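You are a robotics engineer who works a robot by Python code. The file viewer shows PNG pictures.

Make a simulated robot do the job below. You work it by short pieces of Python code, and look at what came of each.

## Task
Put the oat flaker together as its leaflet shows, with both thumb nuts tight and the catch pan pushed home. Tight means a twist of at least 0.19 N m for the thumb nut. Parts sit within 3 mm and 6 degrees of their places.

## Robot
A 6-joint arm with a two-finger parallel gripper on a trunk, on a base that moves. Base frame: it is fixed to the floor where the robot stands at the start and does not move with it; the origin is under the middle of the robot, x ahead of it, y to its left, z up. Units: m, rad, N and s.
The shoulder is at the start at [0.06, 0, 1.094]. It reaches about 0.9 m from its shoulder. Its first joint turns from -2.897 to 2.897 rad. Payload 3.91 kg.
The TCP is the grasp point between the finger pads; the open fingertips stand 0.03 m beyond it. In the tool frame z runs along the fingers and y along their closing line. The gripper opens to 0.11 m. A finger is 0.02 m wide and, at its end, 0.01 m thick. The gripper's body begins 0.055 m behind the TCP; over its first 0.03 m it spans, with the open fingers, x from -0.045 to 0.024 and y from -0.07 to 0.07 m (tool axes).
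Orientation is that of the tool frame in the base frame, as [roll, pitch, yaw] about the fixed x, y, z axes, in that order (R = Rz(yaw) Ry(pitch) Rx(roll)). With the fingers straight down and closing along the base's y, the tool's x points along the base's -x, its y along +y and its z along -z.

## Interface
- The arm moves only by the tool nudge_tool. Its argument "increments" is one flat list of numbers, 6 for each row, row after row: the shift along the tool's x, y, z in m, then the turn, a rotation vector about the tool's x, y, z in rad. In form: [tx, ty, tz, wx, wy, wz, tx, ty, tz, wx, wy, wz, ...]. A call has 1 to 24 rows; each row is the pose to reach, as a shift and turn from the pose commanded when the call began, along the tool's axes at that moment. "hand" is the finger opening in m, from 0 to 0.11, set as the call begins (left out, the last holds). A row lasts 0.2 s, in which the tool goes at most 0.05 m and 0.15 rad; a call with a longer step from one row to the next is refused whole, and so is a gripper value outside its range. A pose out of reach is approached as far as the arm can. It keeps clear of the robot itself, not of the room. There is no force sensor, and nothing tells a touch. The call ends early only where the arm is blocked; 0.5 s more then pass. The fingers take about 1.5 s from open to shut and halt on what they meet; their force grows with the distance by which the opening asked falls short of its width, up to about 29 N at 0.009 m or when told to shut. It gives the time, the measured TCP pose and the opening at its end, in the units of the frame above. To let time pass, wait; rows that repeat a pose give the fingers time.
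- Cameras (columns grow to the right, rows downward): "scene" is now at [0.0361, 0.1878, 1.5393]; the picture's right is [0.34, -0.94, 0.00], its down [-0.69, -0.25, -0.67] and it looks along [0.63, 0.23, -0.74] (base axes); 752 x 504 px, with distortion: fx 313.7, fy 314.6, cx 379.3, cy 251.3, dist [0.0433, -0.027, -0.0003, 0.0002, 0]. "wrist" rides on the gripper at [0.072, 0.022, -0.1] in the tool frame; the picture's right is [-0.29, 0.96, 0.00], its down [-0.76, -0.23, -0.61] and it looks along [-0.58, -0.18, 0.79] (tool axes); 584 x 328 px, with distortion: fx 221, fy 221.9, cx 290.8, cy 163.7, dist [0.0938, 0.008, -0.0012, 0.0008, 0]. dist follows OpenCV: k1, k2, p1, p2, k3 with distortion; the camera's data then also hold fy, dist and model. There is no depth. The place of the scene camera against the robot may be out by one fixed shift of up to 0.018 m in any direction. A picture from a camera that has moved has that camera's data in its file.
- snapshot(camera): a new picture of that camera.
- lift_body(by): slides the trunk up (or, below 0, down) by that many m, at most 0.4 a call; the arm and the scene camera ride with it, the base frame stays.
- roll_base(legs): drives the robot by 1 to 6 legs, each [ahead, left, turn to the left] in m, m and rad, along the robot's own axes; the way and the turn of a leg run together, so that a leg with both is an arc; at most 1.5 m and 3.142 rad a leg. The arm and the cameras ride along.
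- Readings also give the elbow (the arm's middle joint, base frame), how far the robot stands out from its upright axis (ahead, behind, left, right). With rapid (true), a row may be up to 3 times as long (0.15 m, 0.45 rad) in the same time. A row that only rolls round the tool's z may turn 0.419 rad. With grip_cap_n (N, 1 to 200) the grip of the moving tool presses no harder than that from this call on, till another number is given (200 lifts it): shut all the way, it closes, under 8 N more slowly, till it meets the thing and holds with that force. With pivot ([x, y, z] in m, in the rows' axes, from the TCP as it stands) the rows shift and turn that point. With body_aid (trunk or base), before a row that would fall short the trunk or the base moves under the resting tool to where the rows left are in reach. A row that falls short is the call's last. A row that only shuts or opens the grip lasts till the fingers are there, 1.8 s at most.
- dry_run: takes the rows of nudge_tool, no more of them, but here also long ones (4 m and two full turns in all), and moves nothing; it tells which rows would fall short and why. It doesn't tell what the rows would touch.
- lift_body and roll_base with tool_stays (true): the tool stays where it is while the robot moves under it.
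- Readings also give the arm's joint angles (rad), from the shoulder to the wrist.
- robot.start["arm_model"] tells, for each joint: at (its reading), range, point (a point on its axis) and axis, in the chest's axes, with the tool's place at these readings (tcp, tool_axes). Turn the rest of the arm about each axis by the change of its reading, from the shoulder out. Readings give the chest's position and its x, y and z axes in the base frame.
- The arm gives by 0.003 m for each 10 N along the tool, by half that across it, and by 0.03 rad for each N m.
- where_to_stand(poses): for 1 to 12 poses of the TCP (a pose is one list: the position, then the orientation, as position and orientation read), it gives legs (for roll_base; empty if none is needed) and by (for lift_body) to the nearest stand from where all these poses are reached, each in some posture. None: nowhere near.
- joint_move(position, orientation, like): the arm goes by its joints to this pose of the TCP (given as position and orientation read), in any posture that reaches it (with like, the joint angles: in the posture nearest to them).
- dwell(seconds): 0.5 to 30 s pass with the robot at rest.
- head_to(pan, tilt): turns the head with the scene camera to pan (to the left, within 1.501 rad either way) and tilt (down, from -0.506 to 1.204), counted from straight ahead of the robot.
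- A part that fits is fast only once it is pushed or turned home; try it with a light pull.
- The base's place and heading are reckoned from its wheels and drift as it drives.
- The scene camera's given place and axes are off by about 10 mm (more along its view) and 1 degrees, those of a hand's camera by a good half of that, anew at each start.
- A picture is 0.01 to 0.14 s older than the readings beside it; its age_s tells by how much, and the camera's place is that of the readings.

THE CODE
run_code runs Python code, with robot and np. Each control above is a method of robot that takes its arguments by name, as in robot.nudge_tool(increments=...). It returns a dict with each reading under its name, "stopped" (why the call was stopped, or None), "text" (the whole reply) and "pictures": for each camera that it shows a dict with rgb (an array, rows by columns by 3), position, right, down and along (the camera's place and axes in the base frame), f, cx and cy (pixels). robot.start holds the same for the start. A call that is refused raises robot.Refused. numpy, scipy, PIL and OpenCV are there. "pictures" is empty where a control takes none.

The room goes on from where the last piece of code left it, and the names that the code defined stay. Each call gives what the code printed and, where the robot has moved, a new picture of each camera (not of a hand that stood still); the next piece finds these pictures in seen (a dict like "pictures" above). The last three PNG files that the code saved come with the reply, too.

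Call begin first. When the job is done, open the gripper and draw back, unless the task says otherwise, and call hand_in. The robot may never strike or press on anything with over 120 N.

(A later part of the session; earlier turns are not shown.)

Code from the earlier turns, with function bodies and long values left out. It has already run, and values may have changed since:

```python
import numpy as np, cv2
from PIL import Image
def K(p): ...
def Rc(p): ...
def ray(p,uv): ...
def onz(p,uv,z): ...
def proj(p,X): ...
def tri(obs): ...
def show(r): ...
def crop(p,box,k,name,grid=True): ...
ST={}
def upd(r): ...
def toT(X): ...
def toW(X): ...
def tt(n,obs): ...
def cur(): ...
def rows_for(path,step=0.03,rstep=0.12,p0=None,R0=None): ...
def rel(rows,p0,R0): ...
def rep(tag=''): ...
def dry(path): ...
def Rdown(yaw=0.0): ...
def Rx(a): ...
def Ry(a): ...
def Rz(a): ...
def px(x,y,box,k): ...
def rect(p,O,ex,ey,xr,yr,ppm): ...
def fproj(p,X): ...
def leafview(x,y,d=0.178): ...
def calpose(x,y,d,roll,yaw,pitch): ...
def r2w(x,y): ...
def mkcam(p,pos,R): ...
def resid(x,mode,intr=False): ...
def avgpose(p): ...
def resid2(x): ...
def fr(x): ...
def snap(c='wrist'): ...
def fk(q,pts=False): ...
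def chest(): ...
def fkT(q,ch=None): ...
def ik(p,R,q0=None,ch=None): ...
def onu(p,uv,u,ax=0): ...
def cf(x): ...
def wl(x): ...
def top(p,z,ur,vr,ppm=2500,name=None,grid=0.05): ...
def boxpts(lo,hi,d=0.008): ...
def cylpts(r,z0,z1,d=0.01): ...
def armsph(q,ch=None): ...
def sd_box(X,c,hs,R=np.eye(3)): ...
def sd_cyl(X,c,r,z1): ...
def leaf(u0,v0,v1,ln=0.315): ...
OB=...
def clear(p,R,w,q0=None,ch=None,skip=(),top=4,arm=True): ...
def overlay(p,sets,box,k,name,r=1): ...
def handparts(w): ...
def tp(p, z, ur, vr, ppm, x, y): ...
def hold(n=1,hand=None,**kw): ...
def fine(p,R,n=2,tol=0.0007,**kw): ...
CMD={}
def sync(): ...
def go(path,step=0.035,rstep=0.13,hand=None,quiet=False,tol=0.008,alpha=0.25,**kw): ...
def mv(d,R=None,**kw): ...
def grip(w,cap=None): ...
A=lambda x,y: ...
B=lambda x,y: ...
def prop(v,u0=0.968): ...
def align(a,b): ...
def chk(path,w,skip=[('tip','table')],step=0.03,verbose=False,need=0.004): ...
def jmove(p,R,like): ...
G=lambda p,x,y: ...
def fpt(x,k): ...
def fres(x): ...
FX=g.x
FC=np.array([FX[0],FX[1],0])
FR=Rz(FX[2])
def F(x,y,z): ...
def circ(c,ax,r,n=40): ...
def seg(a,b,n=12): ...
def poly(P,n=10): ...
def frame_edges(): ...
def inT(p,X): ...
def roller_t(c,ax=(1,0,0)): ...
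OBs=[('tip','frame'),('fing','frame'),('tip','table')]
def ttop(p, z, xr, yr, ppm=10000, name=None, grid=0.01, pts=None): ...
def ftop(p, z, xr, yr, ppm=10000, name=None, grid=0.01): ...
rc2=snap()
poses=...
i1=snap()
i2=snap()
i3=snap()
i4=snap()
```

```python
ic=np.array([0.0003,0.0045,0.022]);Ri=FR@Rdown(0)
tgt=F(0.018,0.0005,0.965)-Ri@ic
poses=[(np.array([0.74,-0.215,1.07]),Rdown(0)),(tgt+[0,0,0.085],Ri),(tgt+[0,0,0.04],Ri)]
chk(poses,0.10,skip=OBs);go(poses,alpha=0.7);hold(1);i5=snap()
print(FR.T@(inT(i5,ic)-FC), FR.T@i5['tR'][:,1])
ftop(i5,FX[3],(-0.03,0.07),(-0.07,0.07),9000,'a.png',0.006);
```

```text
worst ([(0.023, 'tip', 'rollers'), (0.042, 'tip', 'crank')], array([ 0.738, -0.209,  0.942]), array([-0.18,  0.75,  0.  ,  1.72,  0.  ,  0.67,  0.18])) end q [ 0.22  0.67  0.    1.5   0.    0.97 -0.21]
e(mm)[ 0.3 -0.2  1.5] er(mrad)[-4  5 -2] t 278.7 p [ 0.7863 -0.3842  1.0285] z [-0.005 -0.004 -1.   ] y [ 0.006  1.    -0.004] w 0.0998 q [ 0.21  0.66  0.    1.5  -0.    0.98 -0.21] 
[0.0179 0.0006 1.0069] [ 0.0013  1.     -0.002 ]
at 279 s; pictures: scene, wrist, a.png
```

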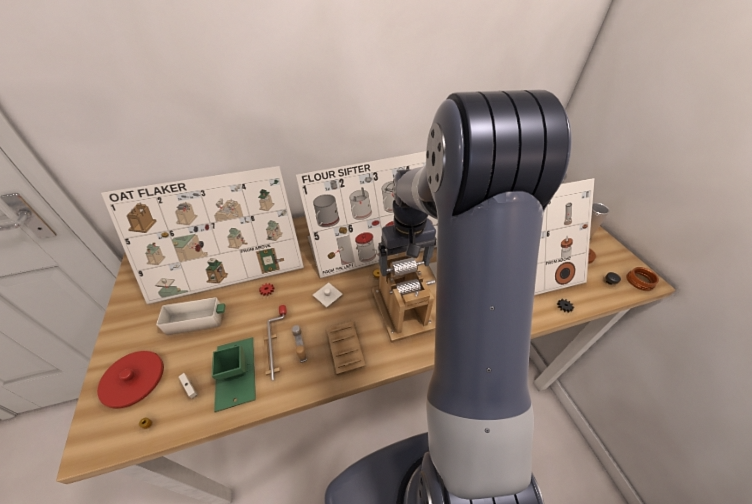

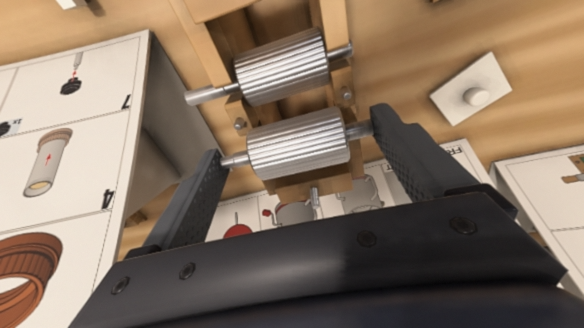

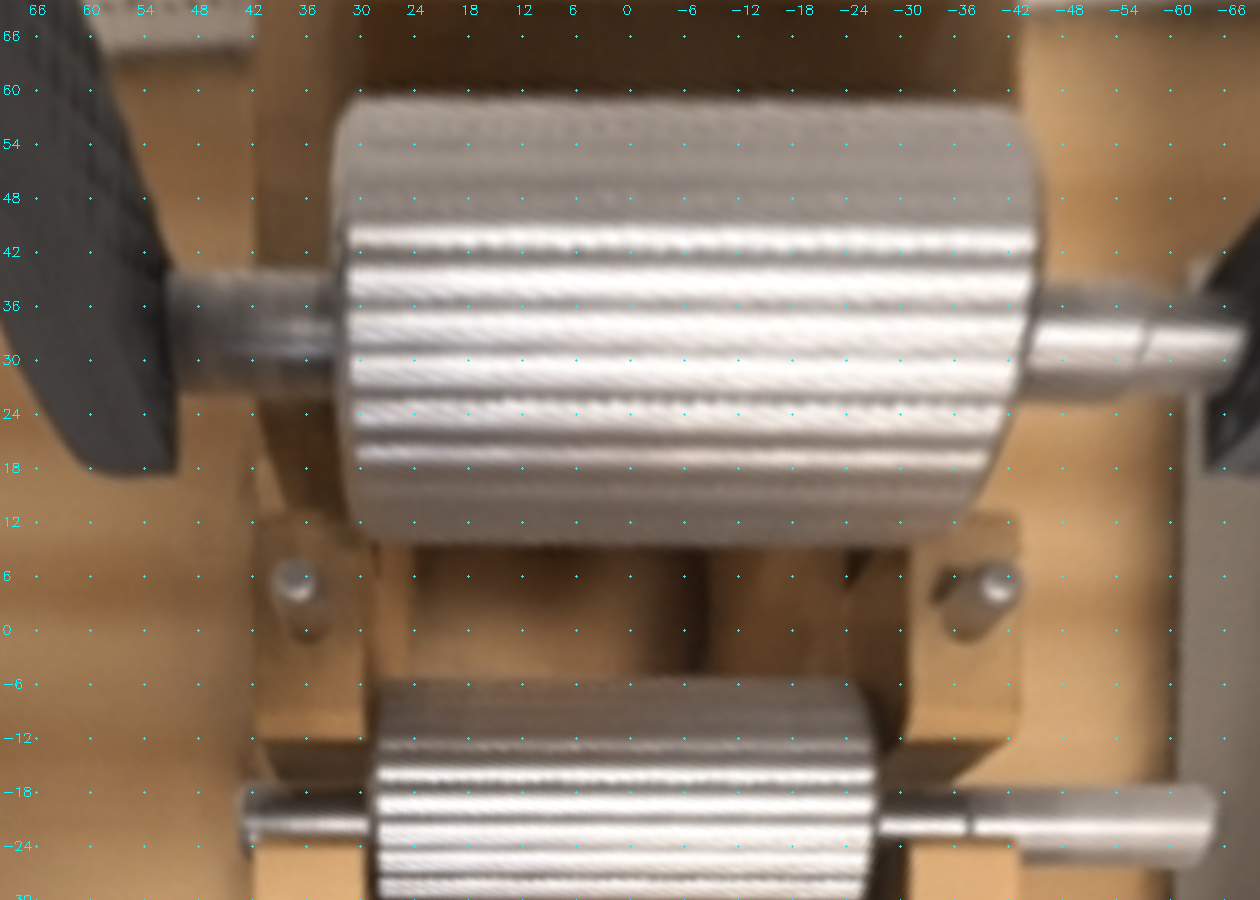

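```python
def part(p,c): return FR.T@(inT(p,c)-FC)
mv([0.0006,-0.0007,-0.004],R=Rz(0.006)@CMD['R'],step=0.004)
mv([0,0,-0.013],step=0.004);i6=snap();print(part(i6,ic))
ftop(i6,FX[3],(-0.03,0.05),(-0.07,0.07),9000,'a.png',0.006);
```

```text
e(mm)[-1.5  1.  -0.5] er(mrad)[-1  0  3] t 279.9 p [ 0.7853 -0.3838  1.0235] z [-0.004 -0.004 -1.   ] y [-0.003  1.    -0.004] w 0.0998 q [ 0.22  0.68  0.    1.5  -0.    0.97 -0.22] 
e(mm)[0.8 0.9 0.5] er(mrad)[-1  0  3] t 281.0 p [ 0.7876 -0.3839  1.0115] z [-0.004 -0.004 -1.   ] y [-0.003  1.    -0.004] w 0.0998 q [ 0.22  0.7   0.    1.51 -0.    0.94 -0.22] 
[0.0192 0.0006 0.989 ]
at 281 s; pictures: scene, wrist, a.png
```

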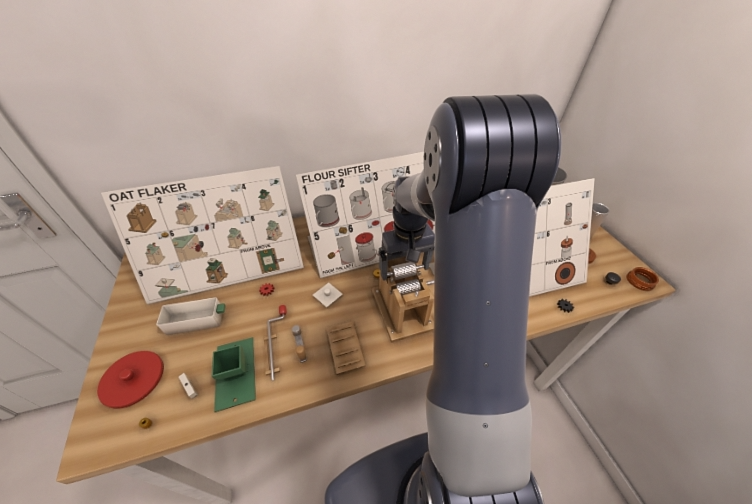

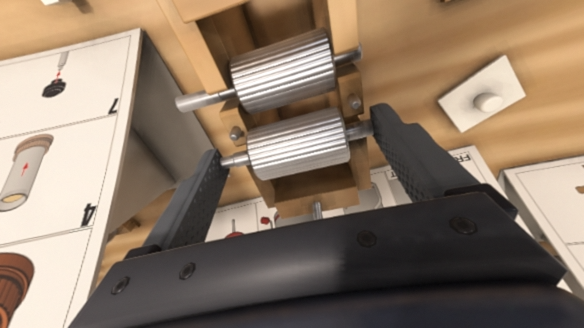

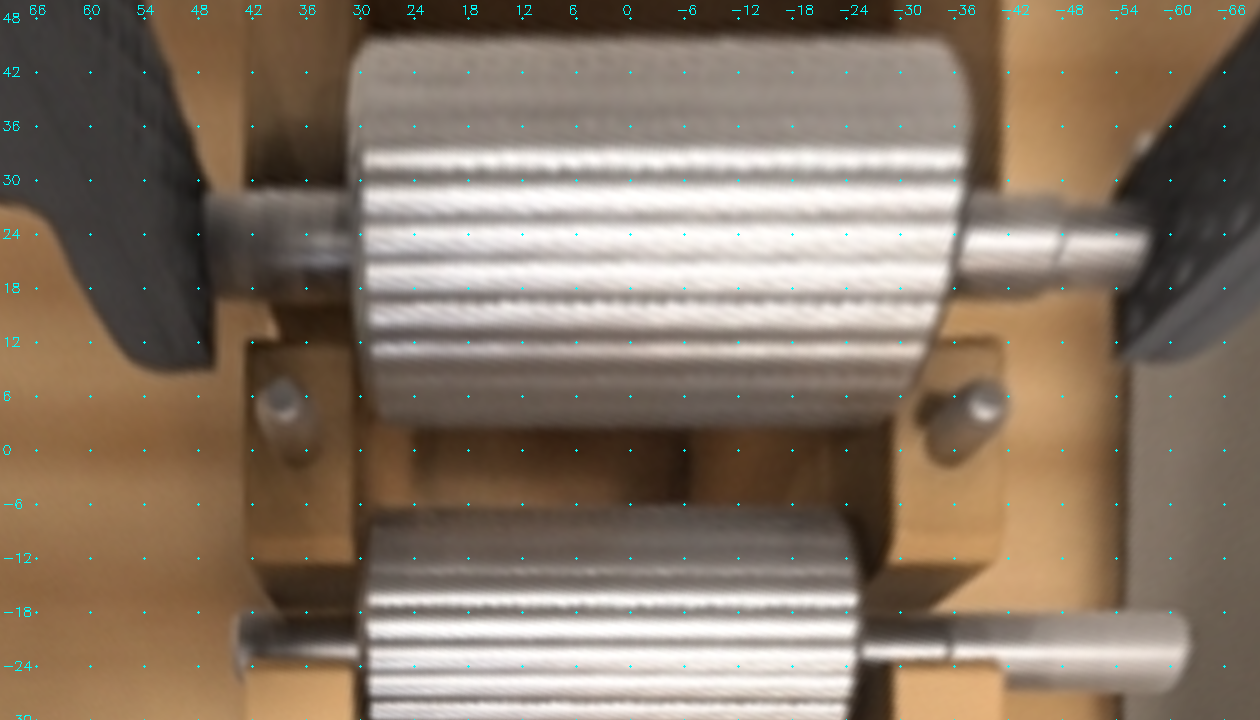

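```python
mv([-0.001,0,-0.001],step=0.003)
mv([0,0,-0.009],step=0.003);i7=snap();print(part(i7,ic))
if ST['e'][2]<0.0025:
    mv([0,0,-0.009],step=0.003);i7=snap();print(part(i7,ic))
    if ST['e'][2]<0.0025:
        mv([0,0,-0.005],step=0.002);i7=snap();print(part(i7,ic))
ftop(i7,0.965,(-0.05,0.05),(-0.08,0.07),9000,'a.png',0.006);
```

```text
e(mm)[-0.4  1.8 -0.3] er(mrad)[-1  2  3] t 281.5 p [ 0.7854 -0.3831  1.0098] z [-0.006 -0.004 -1.   ] y [-0.003  1.    -0.004] w 0.0998 q [ 0.22  0.7   0.    1.52 -0.    0.93 -0.22] 
e(mm)[-0.3  0.1  0. ] er(mrad)[-1  0  3] t 282.5 p [ 0.7855 -0.3848  1.0011] z [-0.004 -0.004 -1.   ] y [-0.003  1.    -0.004] w 0.0998 q [ 0.22  0.72  0.    1.52 -0.    0.91 -0.22] 
[ 0.0178 -0.0003  0.9792]
e(mm)[ 0.8 -0.2 -0.3] er(mrad)[-1  0  3] t 283.4 p [ 0.7866 -0.385   0.9918] z [-0.004 -0.004 -1.   ] y [-0.003  1.    -0.004] w 0.0998 q [ 0.22  0.73  0.    1.52 -0.    0.89 -0.22] 
[ 0.0182 -0.0002  0.9697]
e(mm)[0.4 1.3 0.8] er(mrad)[-3  0  3] t 284.3 p [ 0.7862 -0.3836  0.9879] z [-0.004 -0.006 -1.   ] y [-0.003  1.    -0.006] w 0.0998 q [ 0.22  0.74  0.    1.52 -0.01  0.88 -0.21] 
[0.0186 0.0011 0.9656]
at 284 s; pictures: scene, wrist, a.png
```

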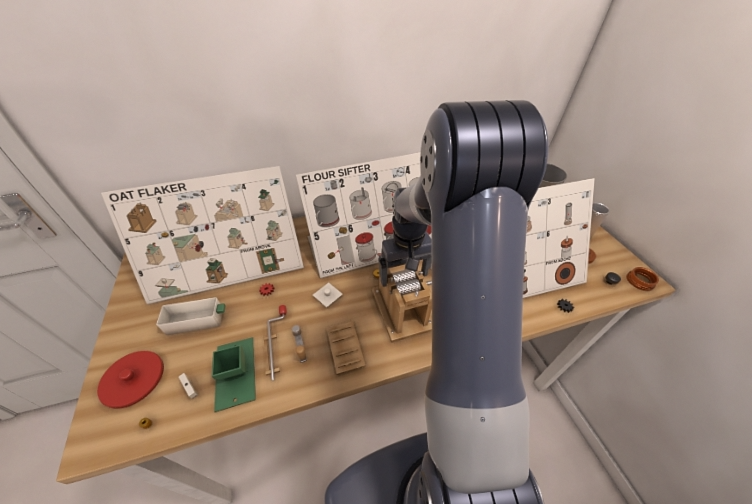

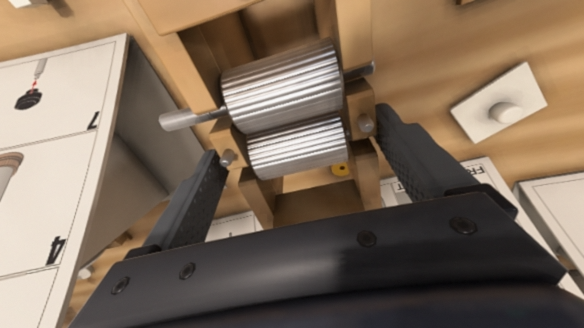

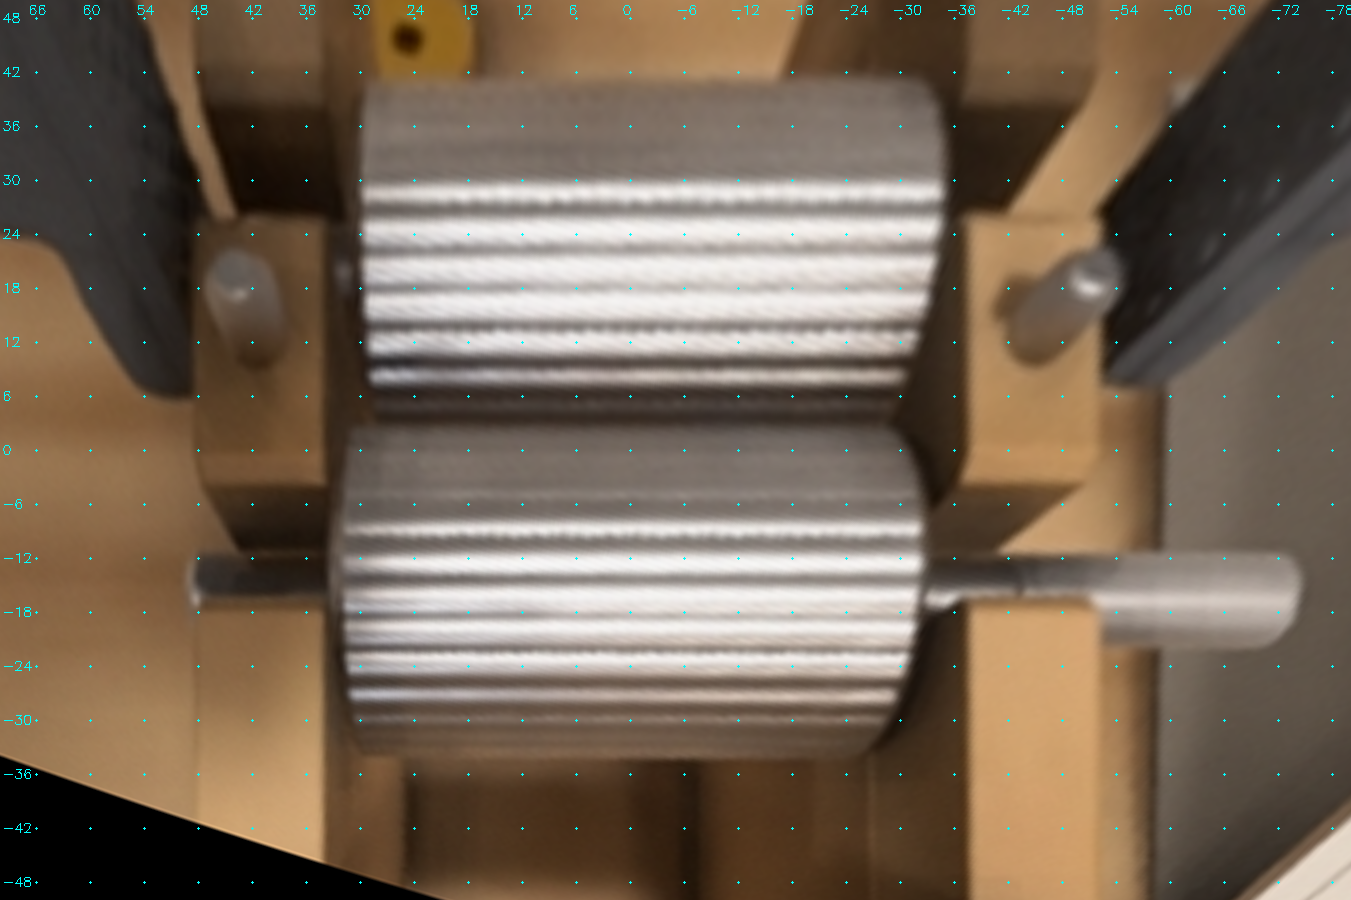

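```python
grip(0.11);mv([0,0,0.075],step=0.012);i8=snap()
poses=[(np.array([0.68,-0.45,1.08]),Rdown(0)),(np.array([0.652,-0.55,1.04]),Rdown(0)),(np.array([0.652,-0.55,0.93]),Rdown(0))]
chk(poses,0.035);go(poses,hand=0.035,alpha=0.7);hold(1);c_1=snap()
top(c_1,0.877,(0.61,0.70),(-0.59,-0.51),9000,'a.png',0.01)
ftop(i8,0.965,(-0.05,0.05),(-0.08,0.07),8000,'b.png',0.006);
```

```text
grip 0.1099 None
e(mm)[-0.7  1.7  0.1] er(mrad)[-3  0  3] t 287.2 p [ 0.7851 -0.3832  1.0622] z [-0.004 -0.006 -1.   ] y [-0.003  1.    -0.006] w 0.1099 q [ 0.22  0.61  0.    1.48 -0.01  1.06 -0.22] 
worst ([(0.022, 'tip', 'frame'), (0.046, 'fing', 'frame')], array([ 0.765, -0.398,  1.066]), array([ 0.26,  0.57,  0.  ,  1.53, -0.  ,  1.05, -0.25])) end q [ 0.69  0.78  0.    1.71  0.    0.64 -0.69]
e(mm)[-2.   0.  -0.2] er(mrad)[2 1 1] t 290.1 p [ 0.65   -0.55    0.9298] z [-0.001  0.002 -1.   ] y [-0.001  1.     0.002] w 0.035 q [ 0.7   0.78  0.    1.71  0.    0.64 -0.7 ]
at 290 s; pictures: scene, wrist, a.png, b.png
```

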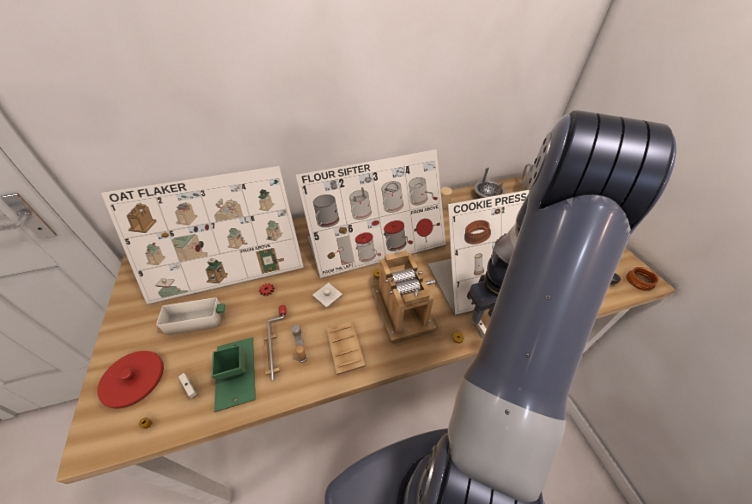

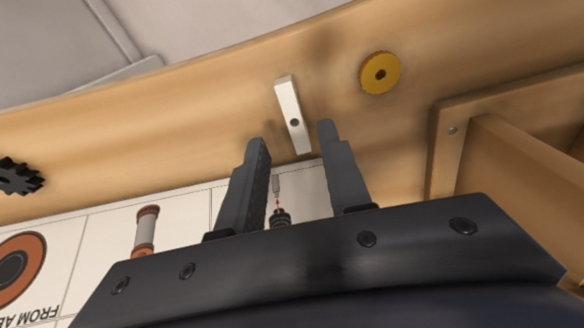

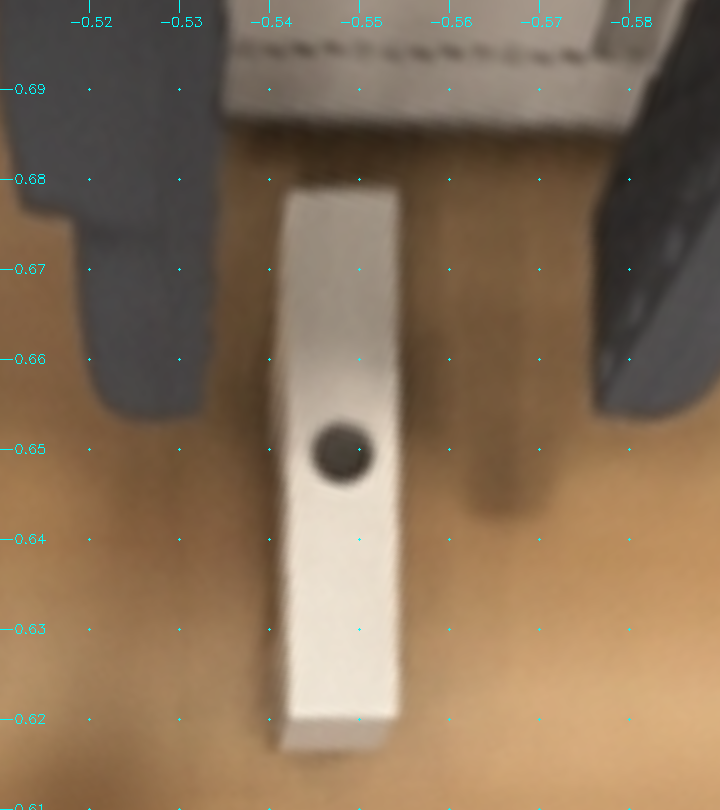

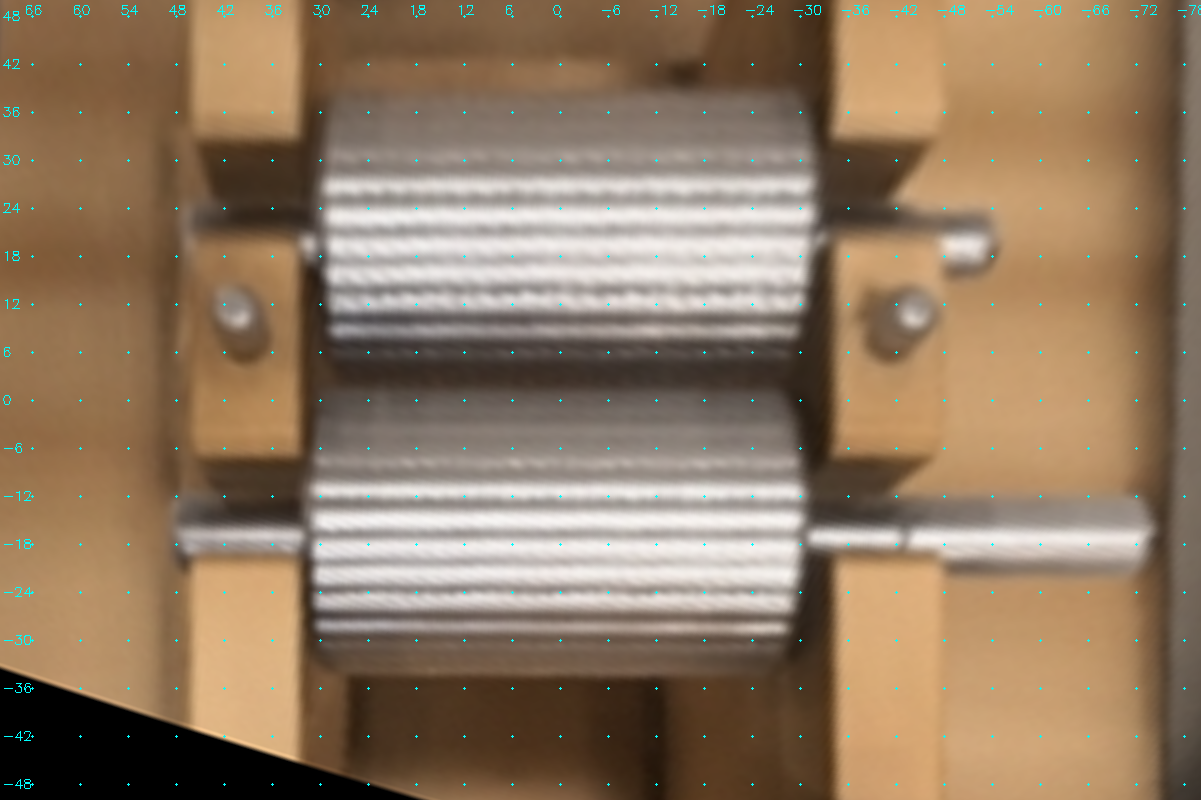

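```python
go((np.array([0.6497,-0.548,0.894]),Rdown(0)),step=0.008,alpha=0);grip(0.0,cap=20);c_2=snap()
mv([0,0,0.03],step=0.008);c_3=snap();print(c_2['tp'])
zc=c_2['tp'][2]-0.877
Image.fromarray(np.hstack([ttop(k,zc,(-0.04,0.04),(-0.025,0.025),11000,None,0.005) for k in(c_2,c_3)])).save('a.png');print(zc)
```

```text
e(mm)[ 0.6 -0.4 -1.8] er(mrad)[ 2 -5  3] t 291.8 p [ 0.6503 -0.5484  0.8922] z [ 0.005  0.002 -1.   ] y [-0.003  1.     0.002] w 0.035 q [ 0.7   0.87  0.    1.72  0.01  0.55 -0.7 ] 
grip 0.011 None
e(mm)[ 2.   1.6 -0.2] er(mrad)[ 2 -4  1] t 295.0 p [ 0.6517 -0.5464  0.9238] z [ 0.004  0.002 -1.   ] y [-0.001  1.     0.002] w 0.011 q [ 0.7   0.8   0.    1.72  0.01  0.62 -0.7 ] 
[ 0.65   -0.5484  0.8926]
0.015638099221575885
at 295 s; pictures: scene, wrist, a.png
```

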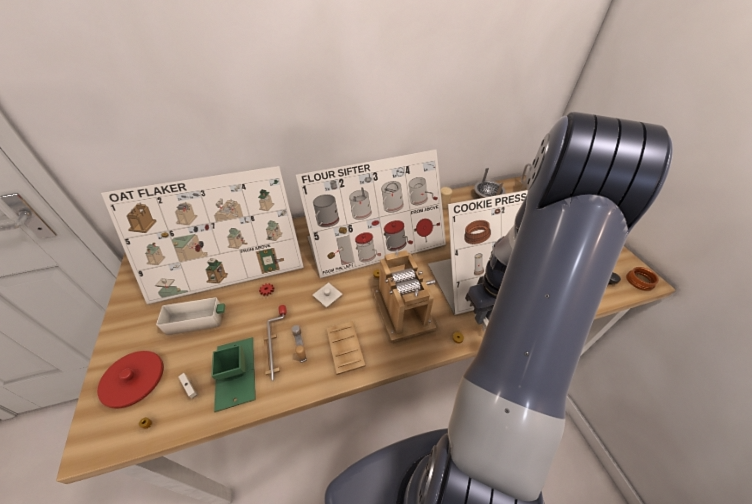

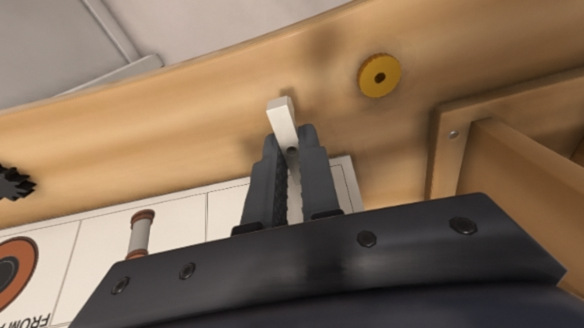

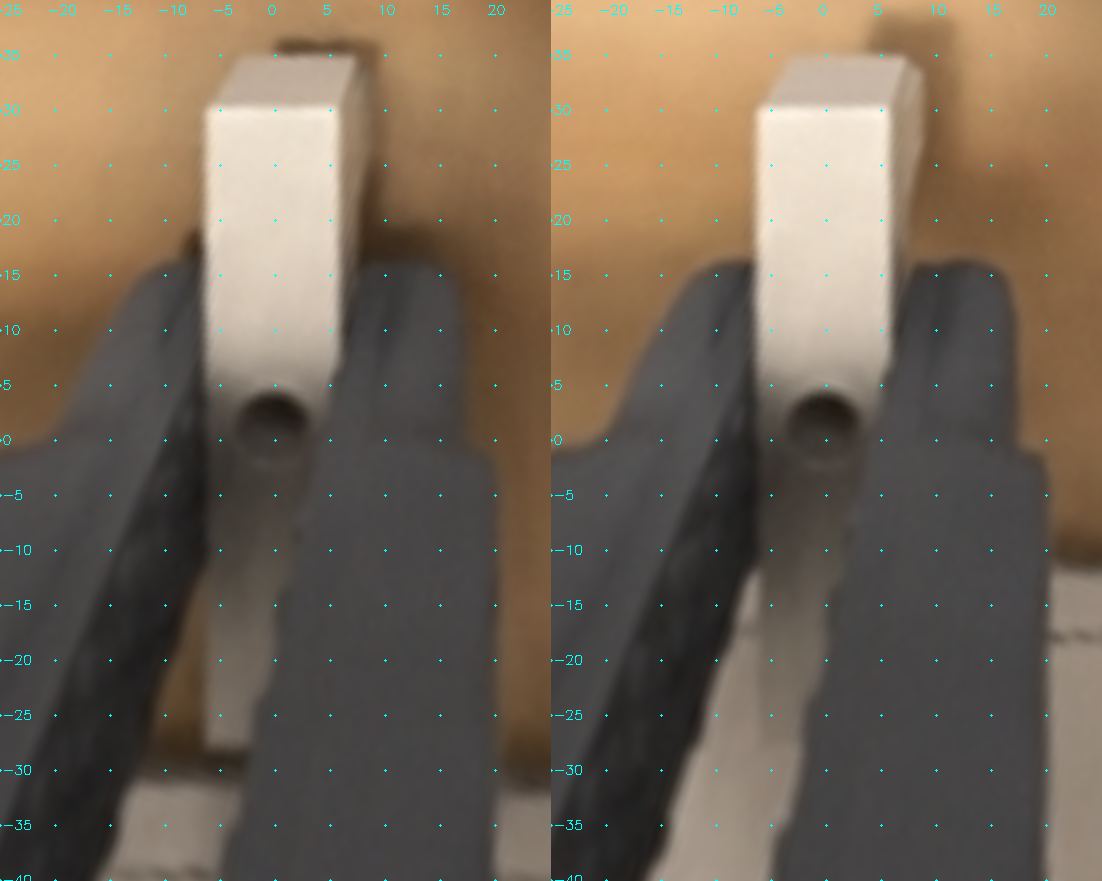

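```python
cc=np.array([0.0012,-0.0003,0.0156]);Rc_=FR@Ry(-0.004)@Rdown(0)
tgt=F(0,-0.036,0.998)-Rc_@cc
poses=[(np.array([0.66,-0.53,1.08]),Rdown(0)),(tgt+[0,0,0.06],Rc_),(tgt+[0,0,0.02],Rc_)]
chk(poses,0.012,skip=OBs);go(poses,alpha=0.7);hold(1);c_4=snap();print(part(c_4,cc),FR.T@c_4['tR'][:,0])
def cap_t(c):
    c=np.array(c);E=[poly([c+[sx*0.029,sy*0.006,z] for sx,sy in[(1,1),(1,-1),(-1,-1),(-1,1)]],10) for z in(0,0.014)]
    for s_ in(1,-1): E.append(poly([c+[s_*0.018+sx*0.0043,sy*0.006,0.028] for sx,sy in[(1,1),(1,-1),(-1,-1),(-1,1)]],6))
    return np.vstack(E)
overlay(c_4,[inT(c_4,cap_t(cc)),frame_edges()],(220,20,440,200),6,'a.png')
ftop(c_4,FX[3],(-0.07,0.03),(-0.06,0.06),9000,'b.png',0.006);
```

```text
worst ([(0.045, 'body', 'cookie'), (0.069, 'body', 'frame')], array([ 0.769, -0.416,  1.034]), array([ 0.29,  0.64,  0.  ,  1.53,  0.  ,  0.97, -0.29])) end q [ 0.29  0.64  0.    1.53  0.    0.97 -0.29]
e(mm)[ 1.2  2.1 -0.1] er(mrad)[1 1 4] t 297.7 p [ 0.7699 -0.4135  1.0335] z [ 0.003  0.001 -1.   ] y [0.    1.    0.001] w 0.011 q [ 0.29  0.64  0.    1.53  0.    0.97 -0.3 ] 
[ 0.0008 -0.0343  1.0177] [-1.     -0.0068 -0.0048]
at 298 s; pictures: scene, wrist, a.png, b.png
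```

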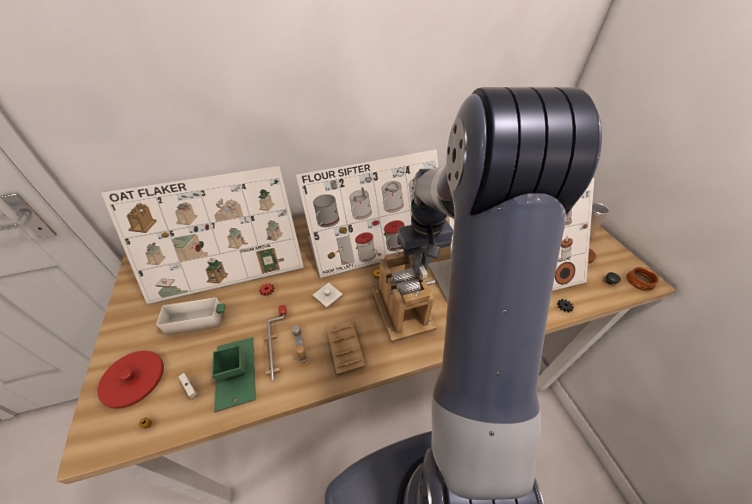

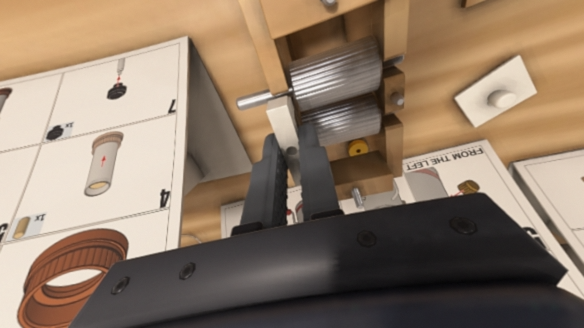

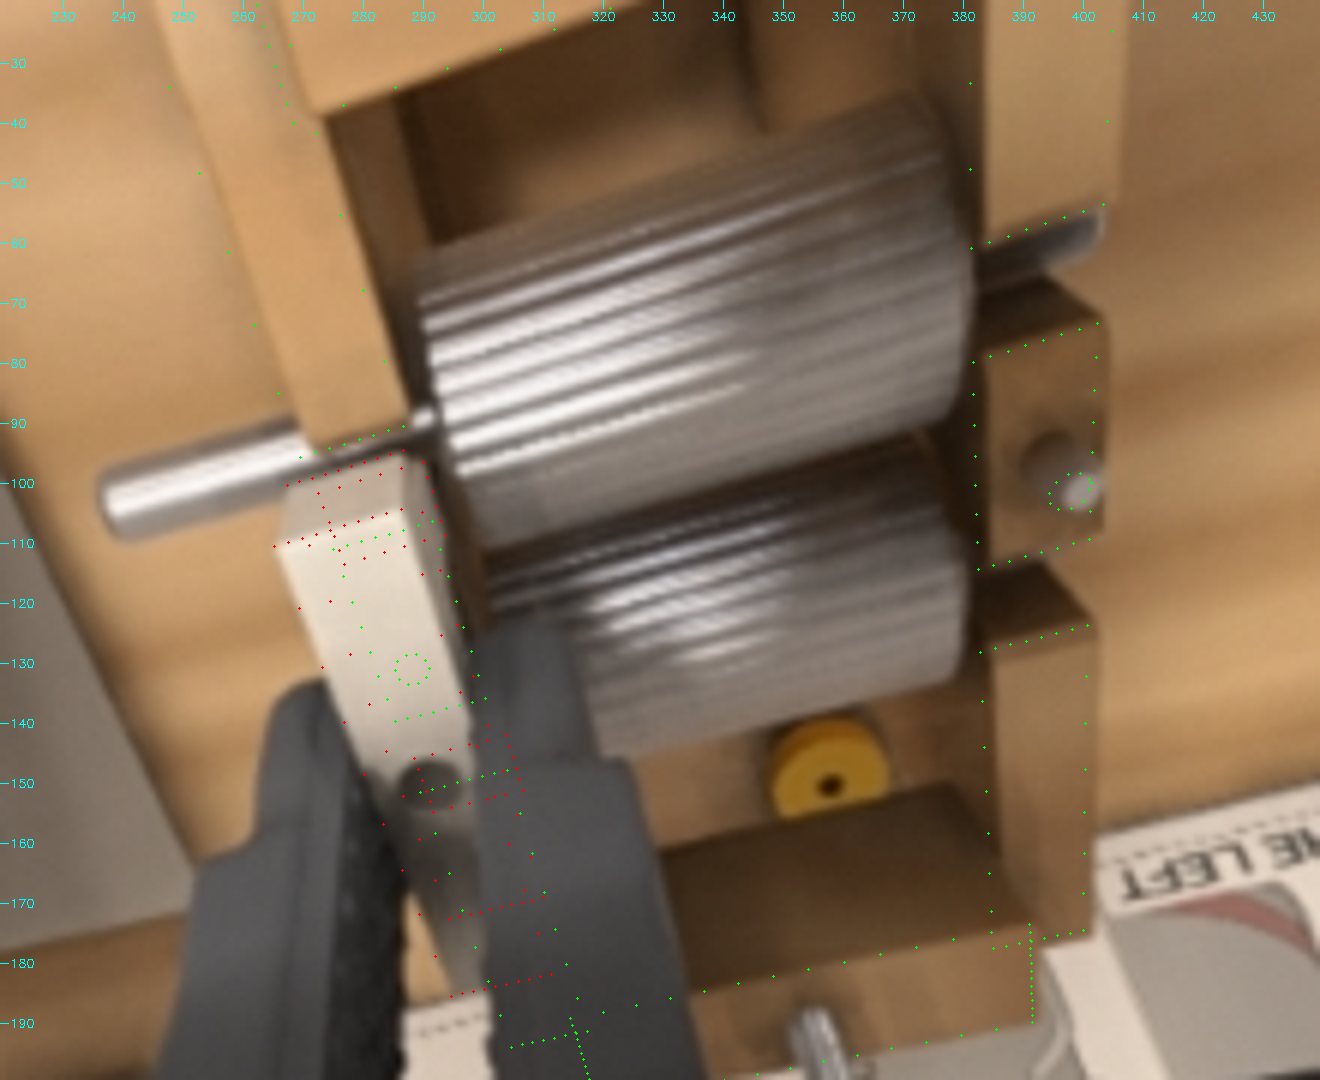

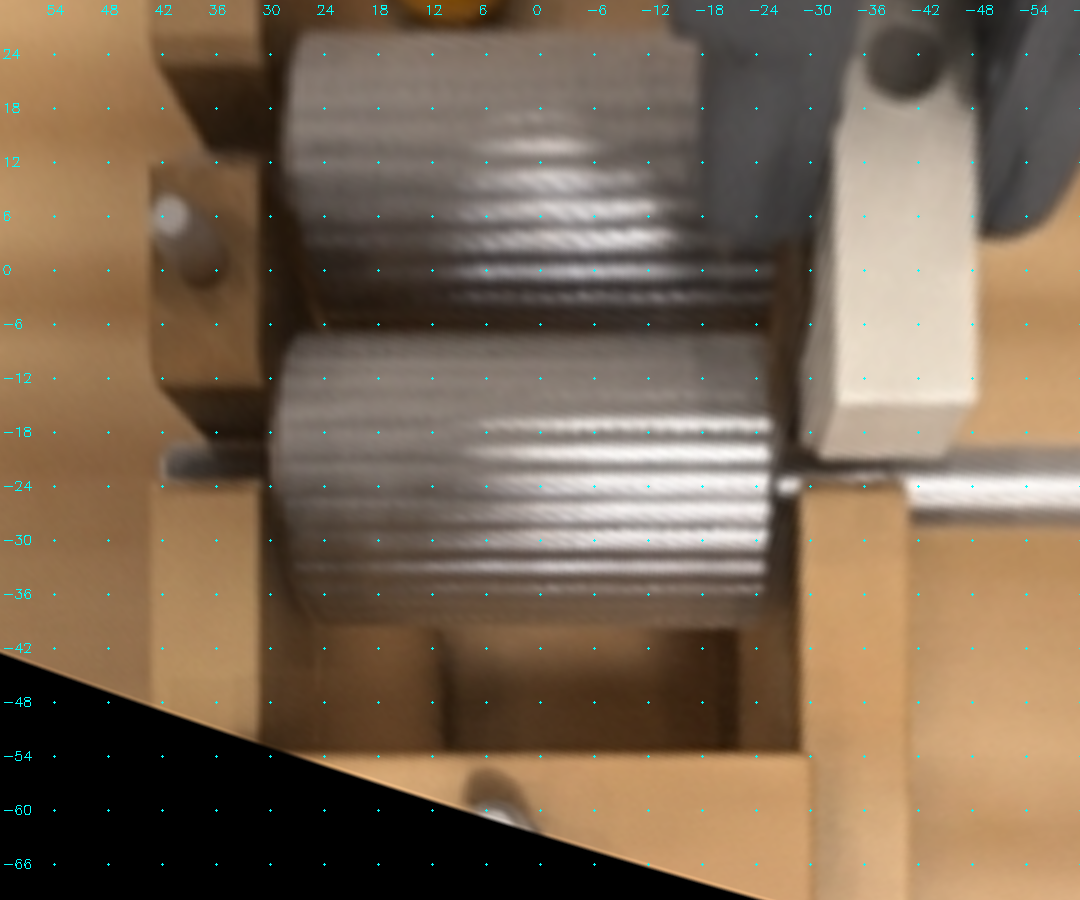

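```python
def lower(total,c,step=0.004,chunk=0.007,lim=0.0022,d=(0,0,-1)):
    done=0;d=np.array(d,float);k=None
    while done<total-1e-6:
        s_=min(chunk,total-done);mv(d*s_,step=step,quiet=True);done+=s_;k=snap()
        lag=(k['tp']-CMD['p']);print('done %.1f'%(done*1000),'part',(part(k,c)*1000).round(1),'lag',(lag*1000).round(1),'er',(ST['er']*1000).round(0))
        if -lag@d>lim: print('held up');break
    return k
mv([-0.001,-0.0006,-0.002],R=Rz(-0.004)@CMD['R'],step=0.003)
c_5=lower(0.0185,cc,step=0.002,chunk=0.005)
overlay(c_5,[inT(c_5,cap_t(cc)),frame_edges()],(220,20,440,200),6,'a.png');
```

```text
e(mm)[-0.4 -0.3  0.2] er(mrad)[ -1 -11  -3] t 298.6 p [ 0.7681 -0.415   1.0317] z [ 0.014 -0.001 -1.   ] y [ 0.008  1.    -0.001] w 0.011 q [ 0.3   0.64  0.    1.54  0.    0.95 -0.29] 
done 5.0 part [  -0.   -36.2 1011. ] lag [ 0.  -1.1  0. ] er [ -1. -11.  -3.]
done 10.0 part [  -0.1  -36.8 1006.5] lag [-0.2 -1.8  0.6] er [  0. -11.  -3.]
done 15.0 part [   0.4  -35.6 1001.5] lag [ 0.4 -0.5  0.6] er [ -2. -10.  -3.]
done 18.5 part [   0.7  -36.1 1000.1] lag [ 0.7 -1.   2.7] er [-1. -9. -3.]
held up
at 302 s; pictures: scene, wrist, a.png
```

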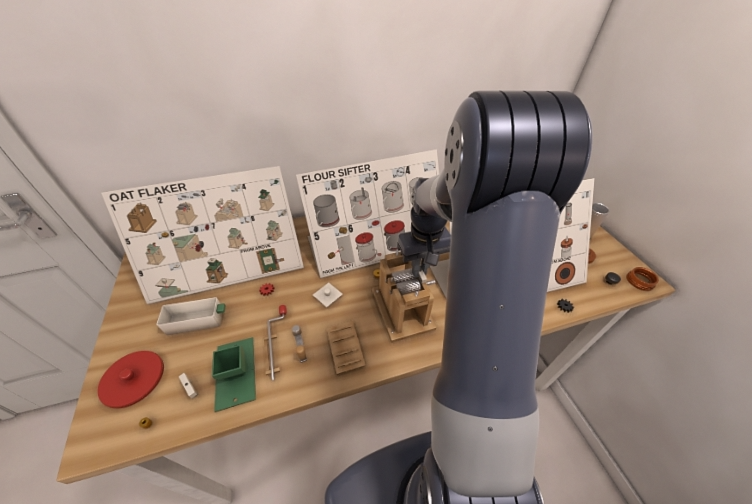

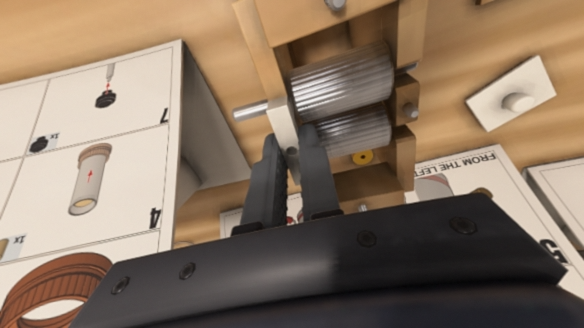

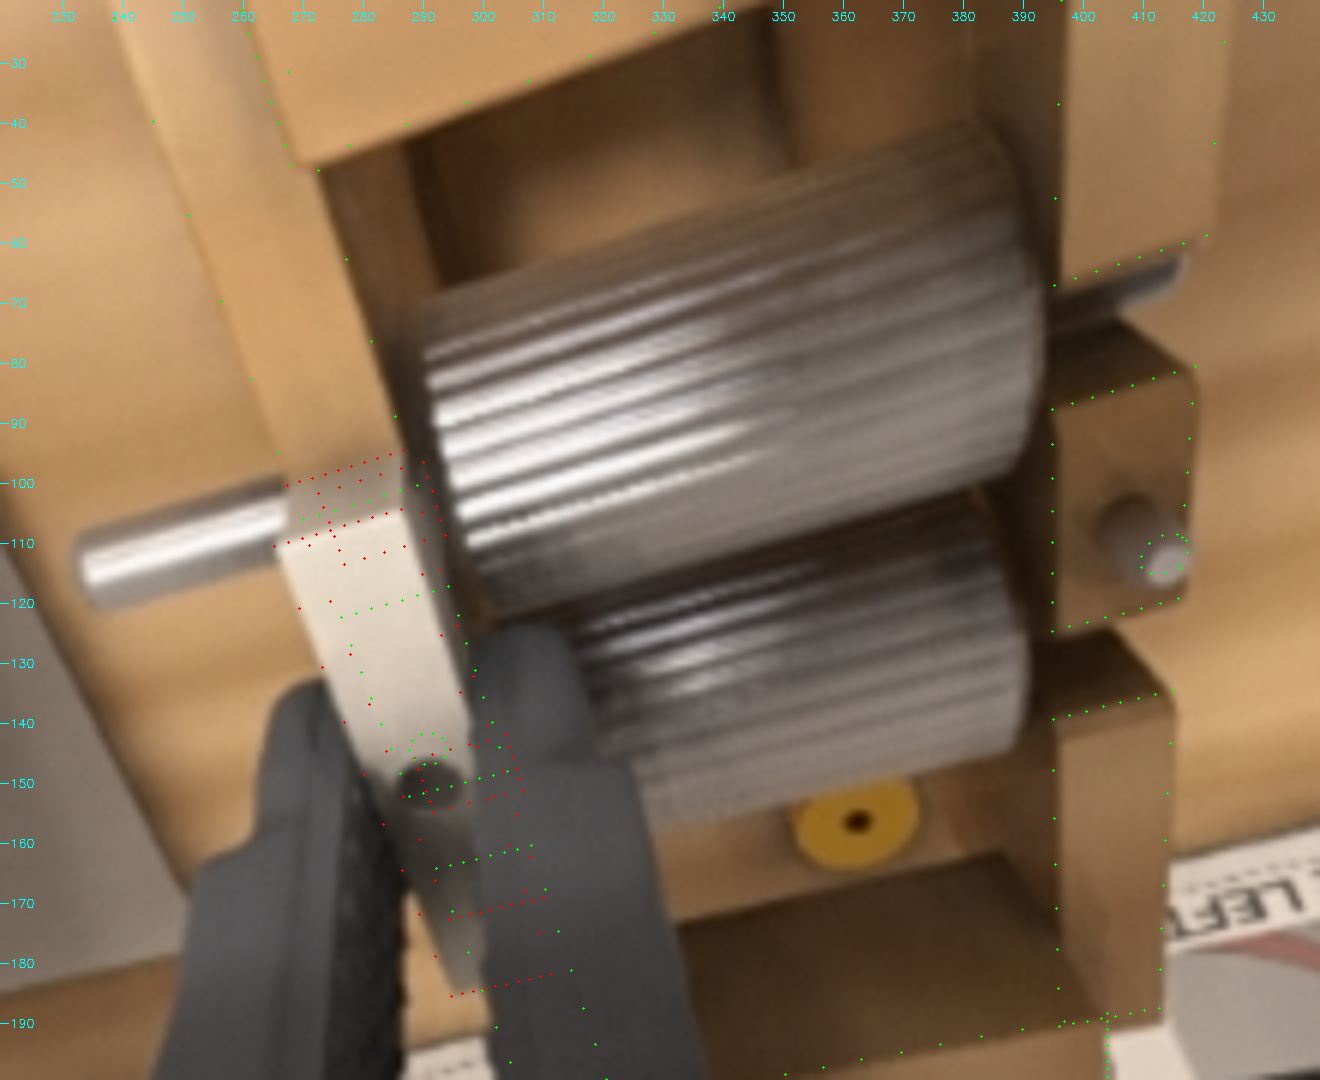

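```python
c_6=lower(0.003,cc,step=0.0015,chunk=0.0015,lim=0.006)
mv([0,0,0.004],step=0.002);grip(0.03);c_7=snap();mv([0,0,0.05],step=0.012);c_8=snap()
def side(p,y,xr,zr,ppm=9000,name=None,grid=0.005):
    im=rect(p,F(0,y,0),FR[:,0],np.array([0,0,1.]),xr,zr,ppm).copy()
    for z in np.arange(np.ceil(zr[0]/grid)*grid,zr[1],grid):
        Y=int(round((zr[1]-z)*ppm));cv2.putText(im,'%d'%round(z*1000),(2,Y+4),0,0.45,(0,255,255),1)
        for x in np.arange(np.ceil(xr[0]/grid)*grid,xr[1],grid):
            X=int(round((x-xr[0])*ppm));cv2.circle(im,(X,Y),1,(0,255,255),-1);cv2.putText(im,'%d'%round(x*1000),(X-8,14),0,0.4,(0,255,255),1)
    if name: Image.fromarray(im).save(name)
    return im
poses=[(np.array([0.77,-0.33,1.06]),Rdown(-1.2))];chk(poses,0.11);go(poses,hand=0.11,alpha=0.6);hold(2);c_9=snap()
side(c_9,-0.03,(-0.08,0.08),(0.96,1.02),9000,'a.png');
```

```text
done 1.5 part [   0.7  -36.1 1000.1] lag [ 0.7 -1.   4.2] er [-1. -9. -3.]
done 3.0 part [   0.7  -36.1 1000.1] lag [ 0.7 -1.   5.7] er [-1. -9. -3.]
e(mm)[ 0.9 -1.9  1.7] er(mrad)[-1 -9 -3] t 303.9 p [ 0.7694 -0.4166  1.0157] z [ 0.012 -0.001 -1.   ] y [ 0.008  1.    -0.001] w 0.011 q [ 0.3   0.66  0.    1.55  0.    0.91 -0.29] 
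grip 0.0303 None
e(mm)[-0.9 -0.1 -0.8] er(mrad)[-1 -9 -3] t 307.1 p [ 0.7676 -0.4148  1.0632] z [ 0.012 -0.001 -1.   ] y [ 0.008  1.    -0.001] w 0.0303 q [ 0.3   0.58  0.    1.52  0.    1.03 -0.29] 
worst ([(0.016, 'tip', 'frame'), (0.04, 'fing', 'frame')], array([ 0.77 , -0.341,  1.061]), array([ 0.13,  0.56,  0.  ,  1.56, -0.  ,  1.02,  0.92])) end q [ 0.11  0.56  0.    1.56 -0.    1.02  1.1 ]
e(mm)[-1.  -1.4 -0.8] er(mrad)[ 0 -5 -5] t 309.5 p [ 0.769  -0.3314  1.0592] z [ 0.005 -0.    -1.   ] y [0.934 0.358 0.005] w 0.1097 q [0.11 0.56 0.   1.57 0.   1.01 1.1 ]
at 310 s; pictures: scene, wrist, a.png
```

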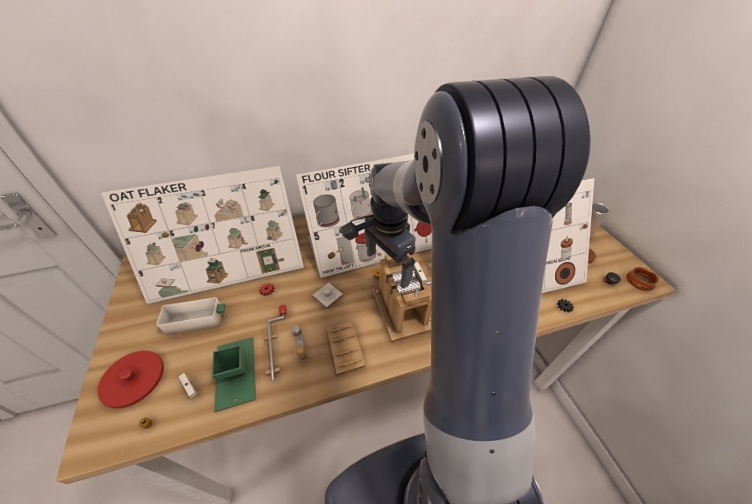

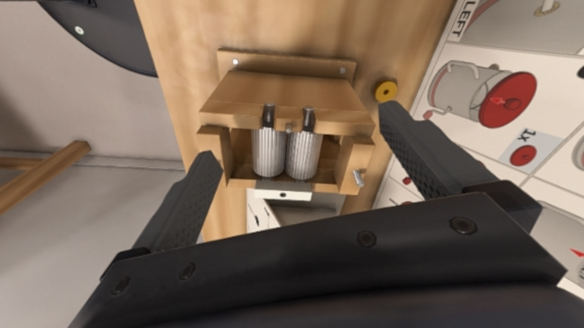

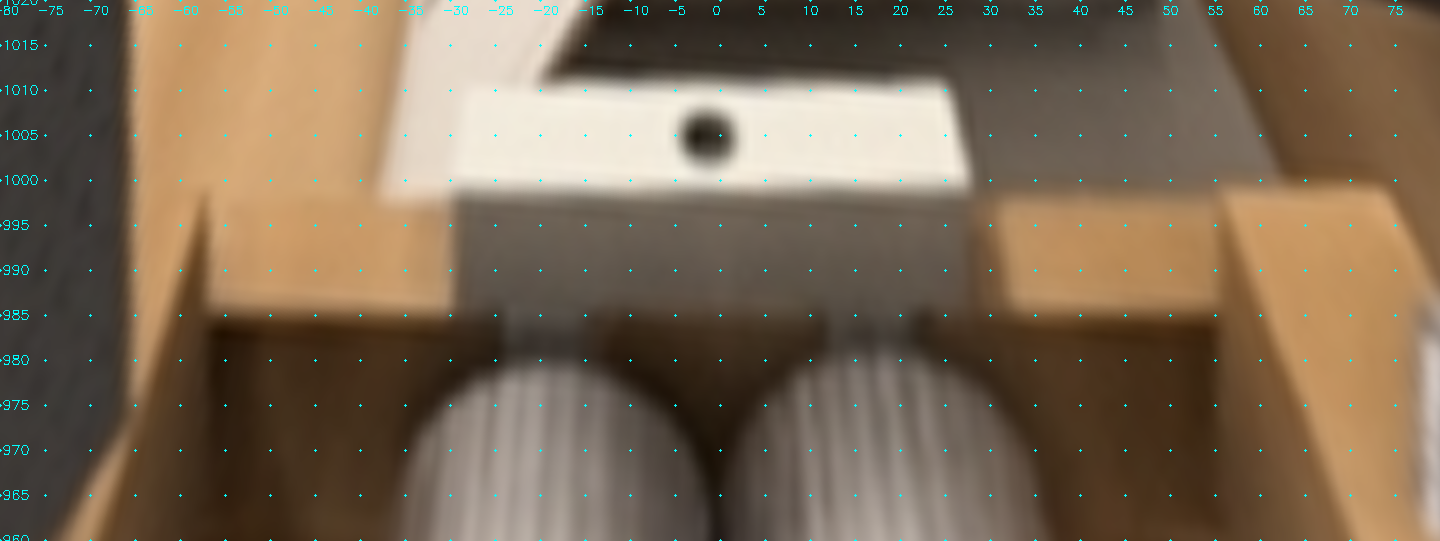

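```python
OB['hopper']=lambda X:sd_box(X,np.array([0.725,0.055,0.88]),np.array([0.035,0.035,0.035]))
del OB['rollers']
poses=[(np.array([0.73,-0.1,1.08]),Rdown(0)),(np.array([0.73,0.09,1.03]),Rdown(0))];chk(poses,0.11);go(poses,alpha=0.7);hold(1);h1=snap()
top(h1,0.877,(0.62,0.85),(-0.03,0.25),5000,'a.png',0.02);
```

```text
worst ([(0.018, 'tip', 'frame'), (0.042, 'fing', 'frame')], array([ 0.765, -0.305,  1.062]), array([0.05, 0.54, 0.  , 1.59, 0.  , 1.01, 1.02])) end q [-0.76  0.85  0.    1.16 -0.    1.13  0.76]
e(mm)[-0.4 -1.3 -0.1] er(mrad)[2 0 1] t 314.3 p [0.7296 0.0887 1.0299] z [-0.     0.002 -1.   ] y [-0.001  1.     0.002] w 0.1097 q [-0.76  0.84  0.    1.17  0.    1.13  0.75]
at 315 s; pictures: scene, wrist, a.png
```

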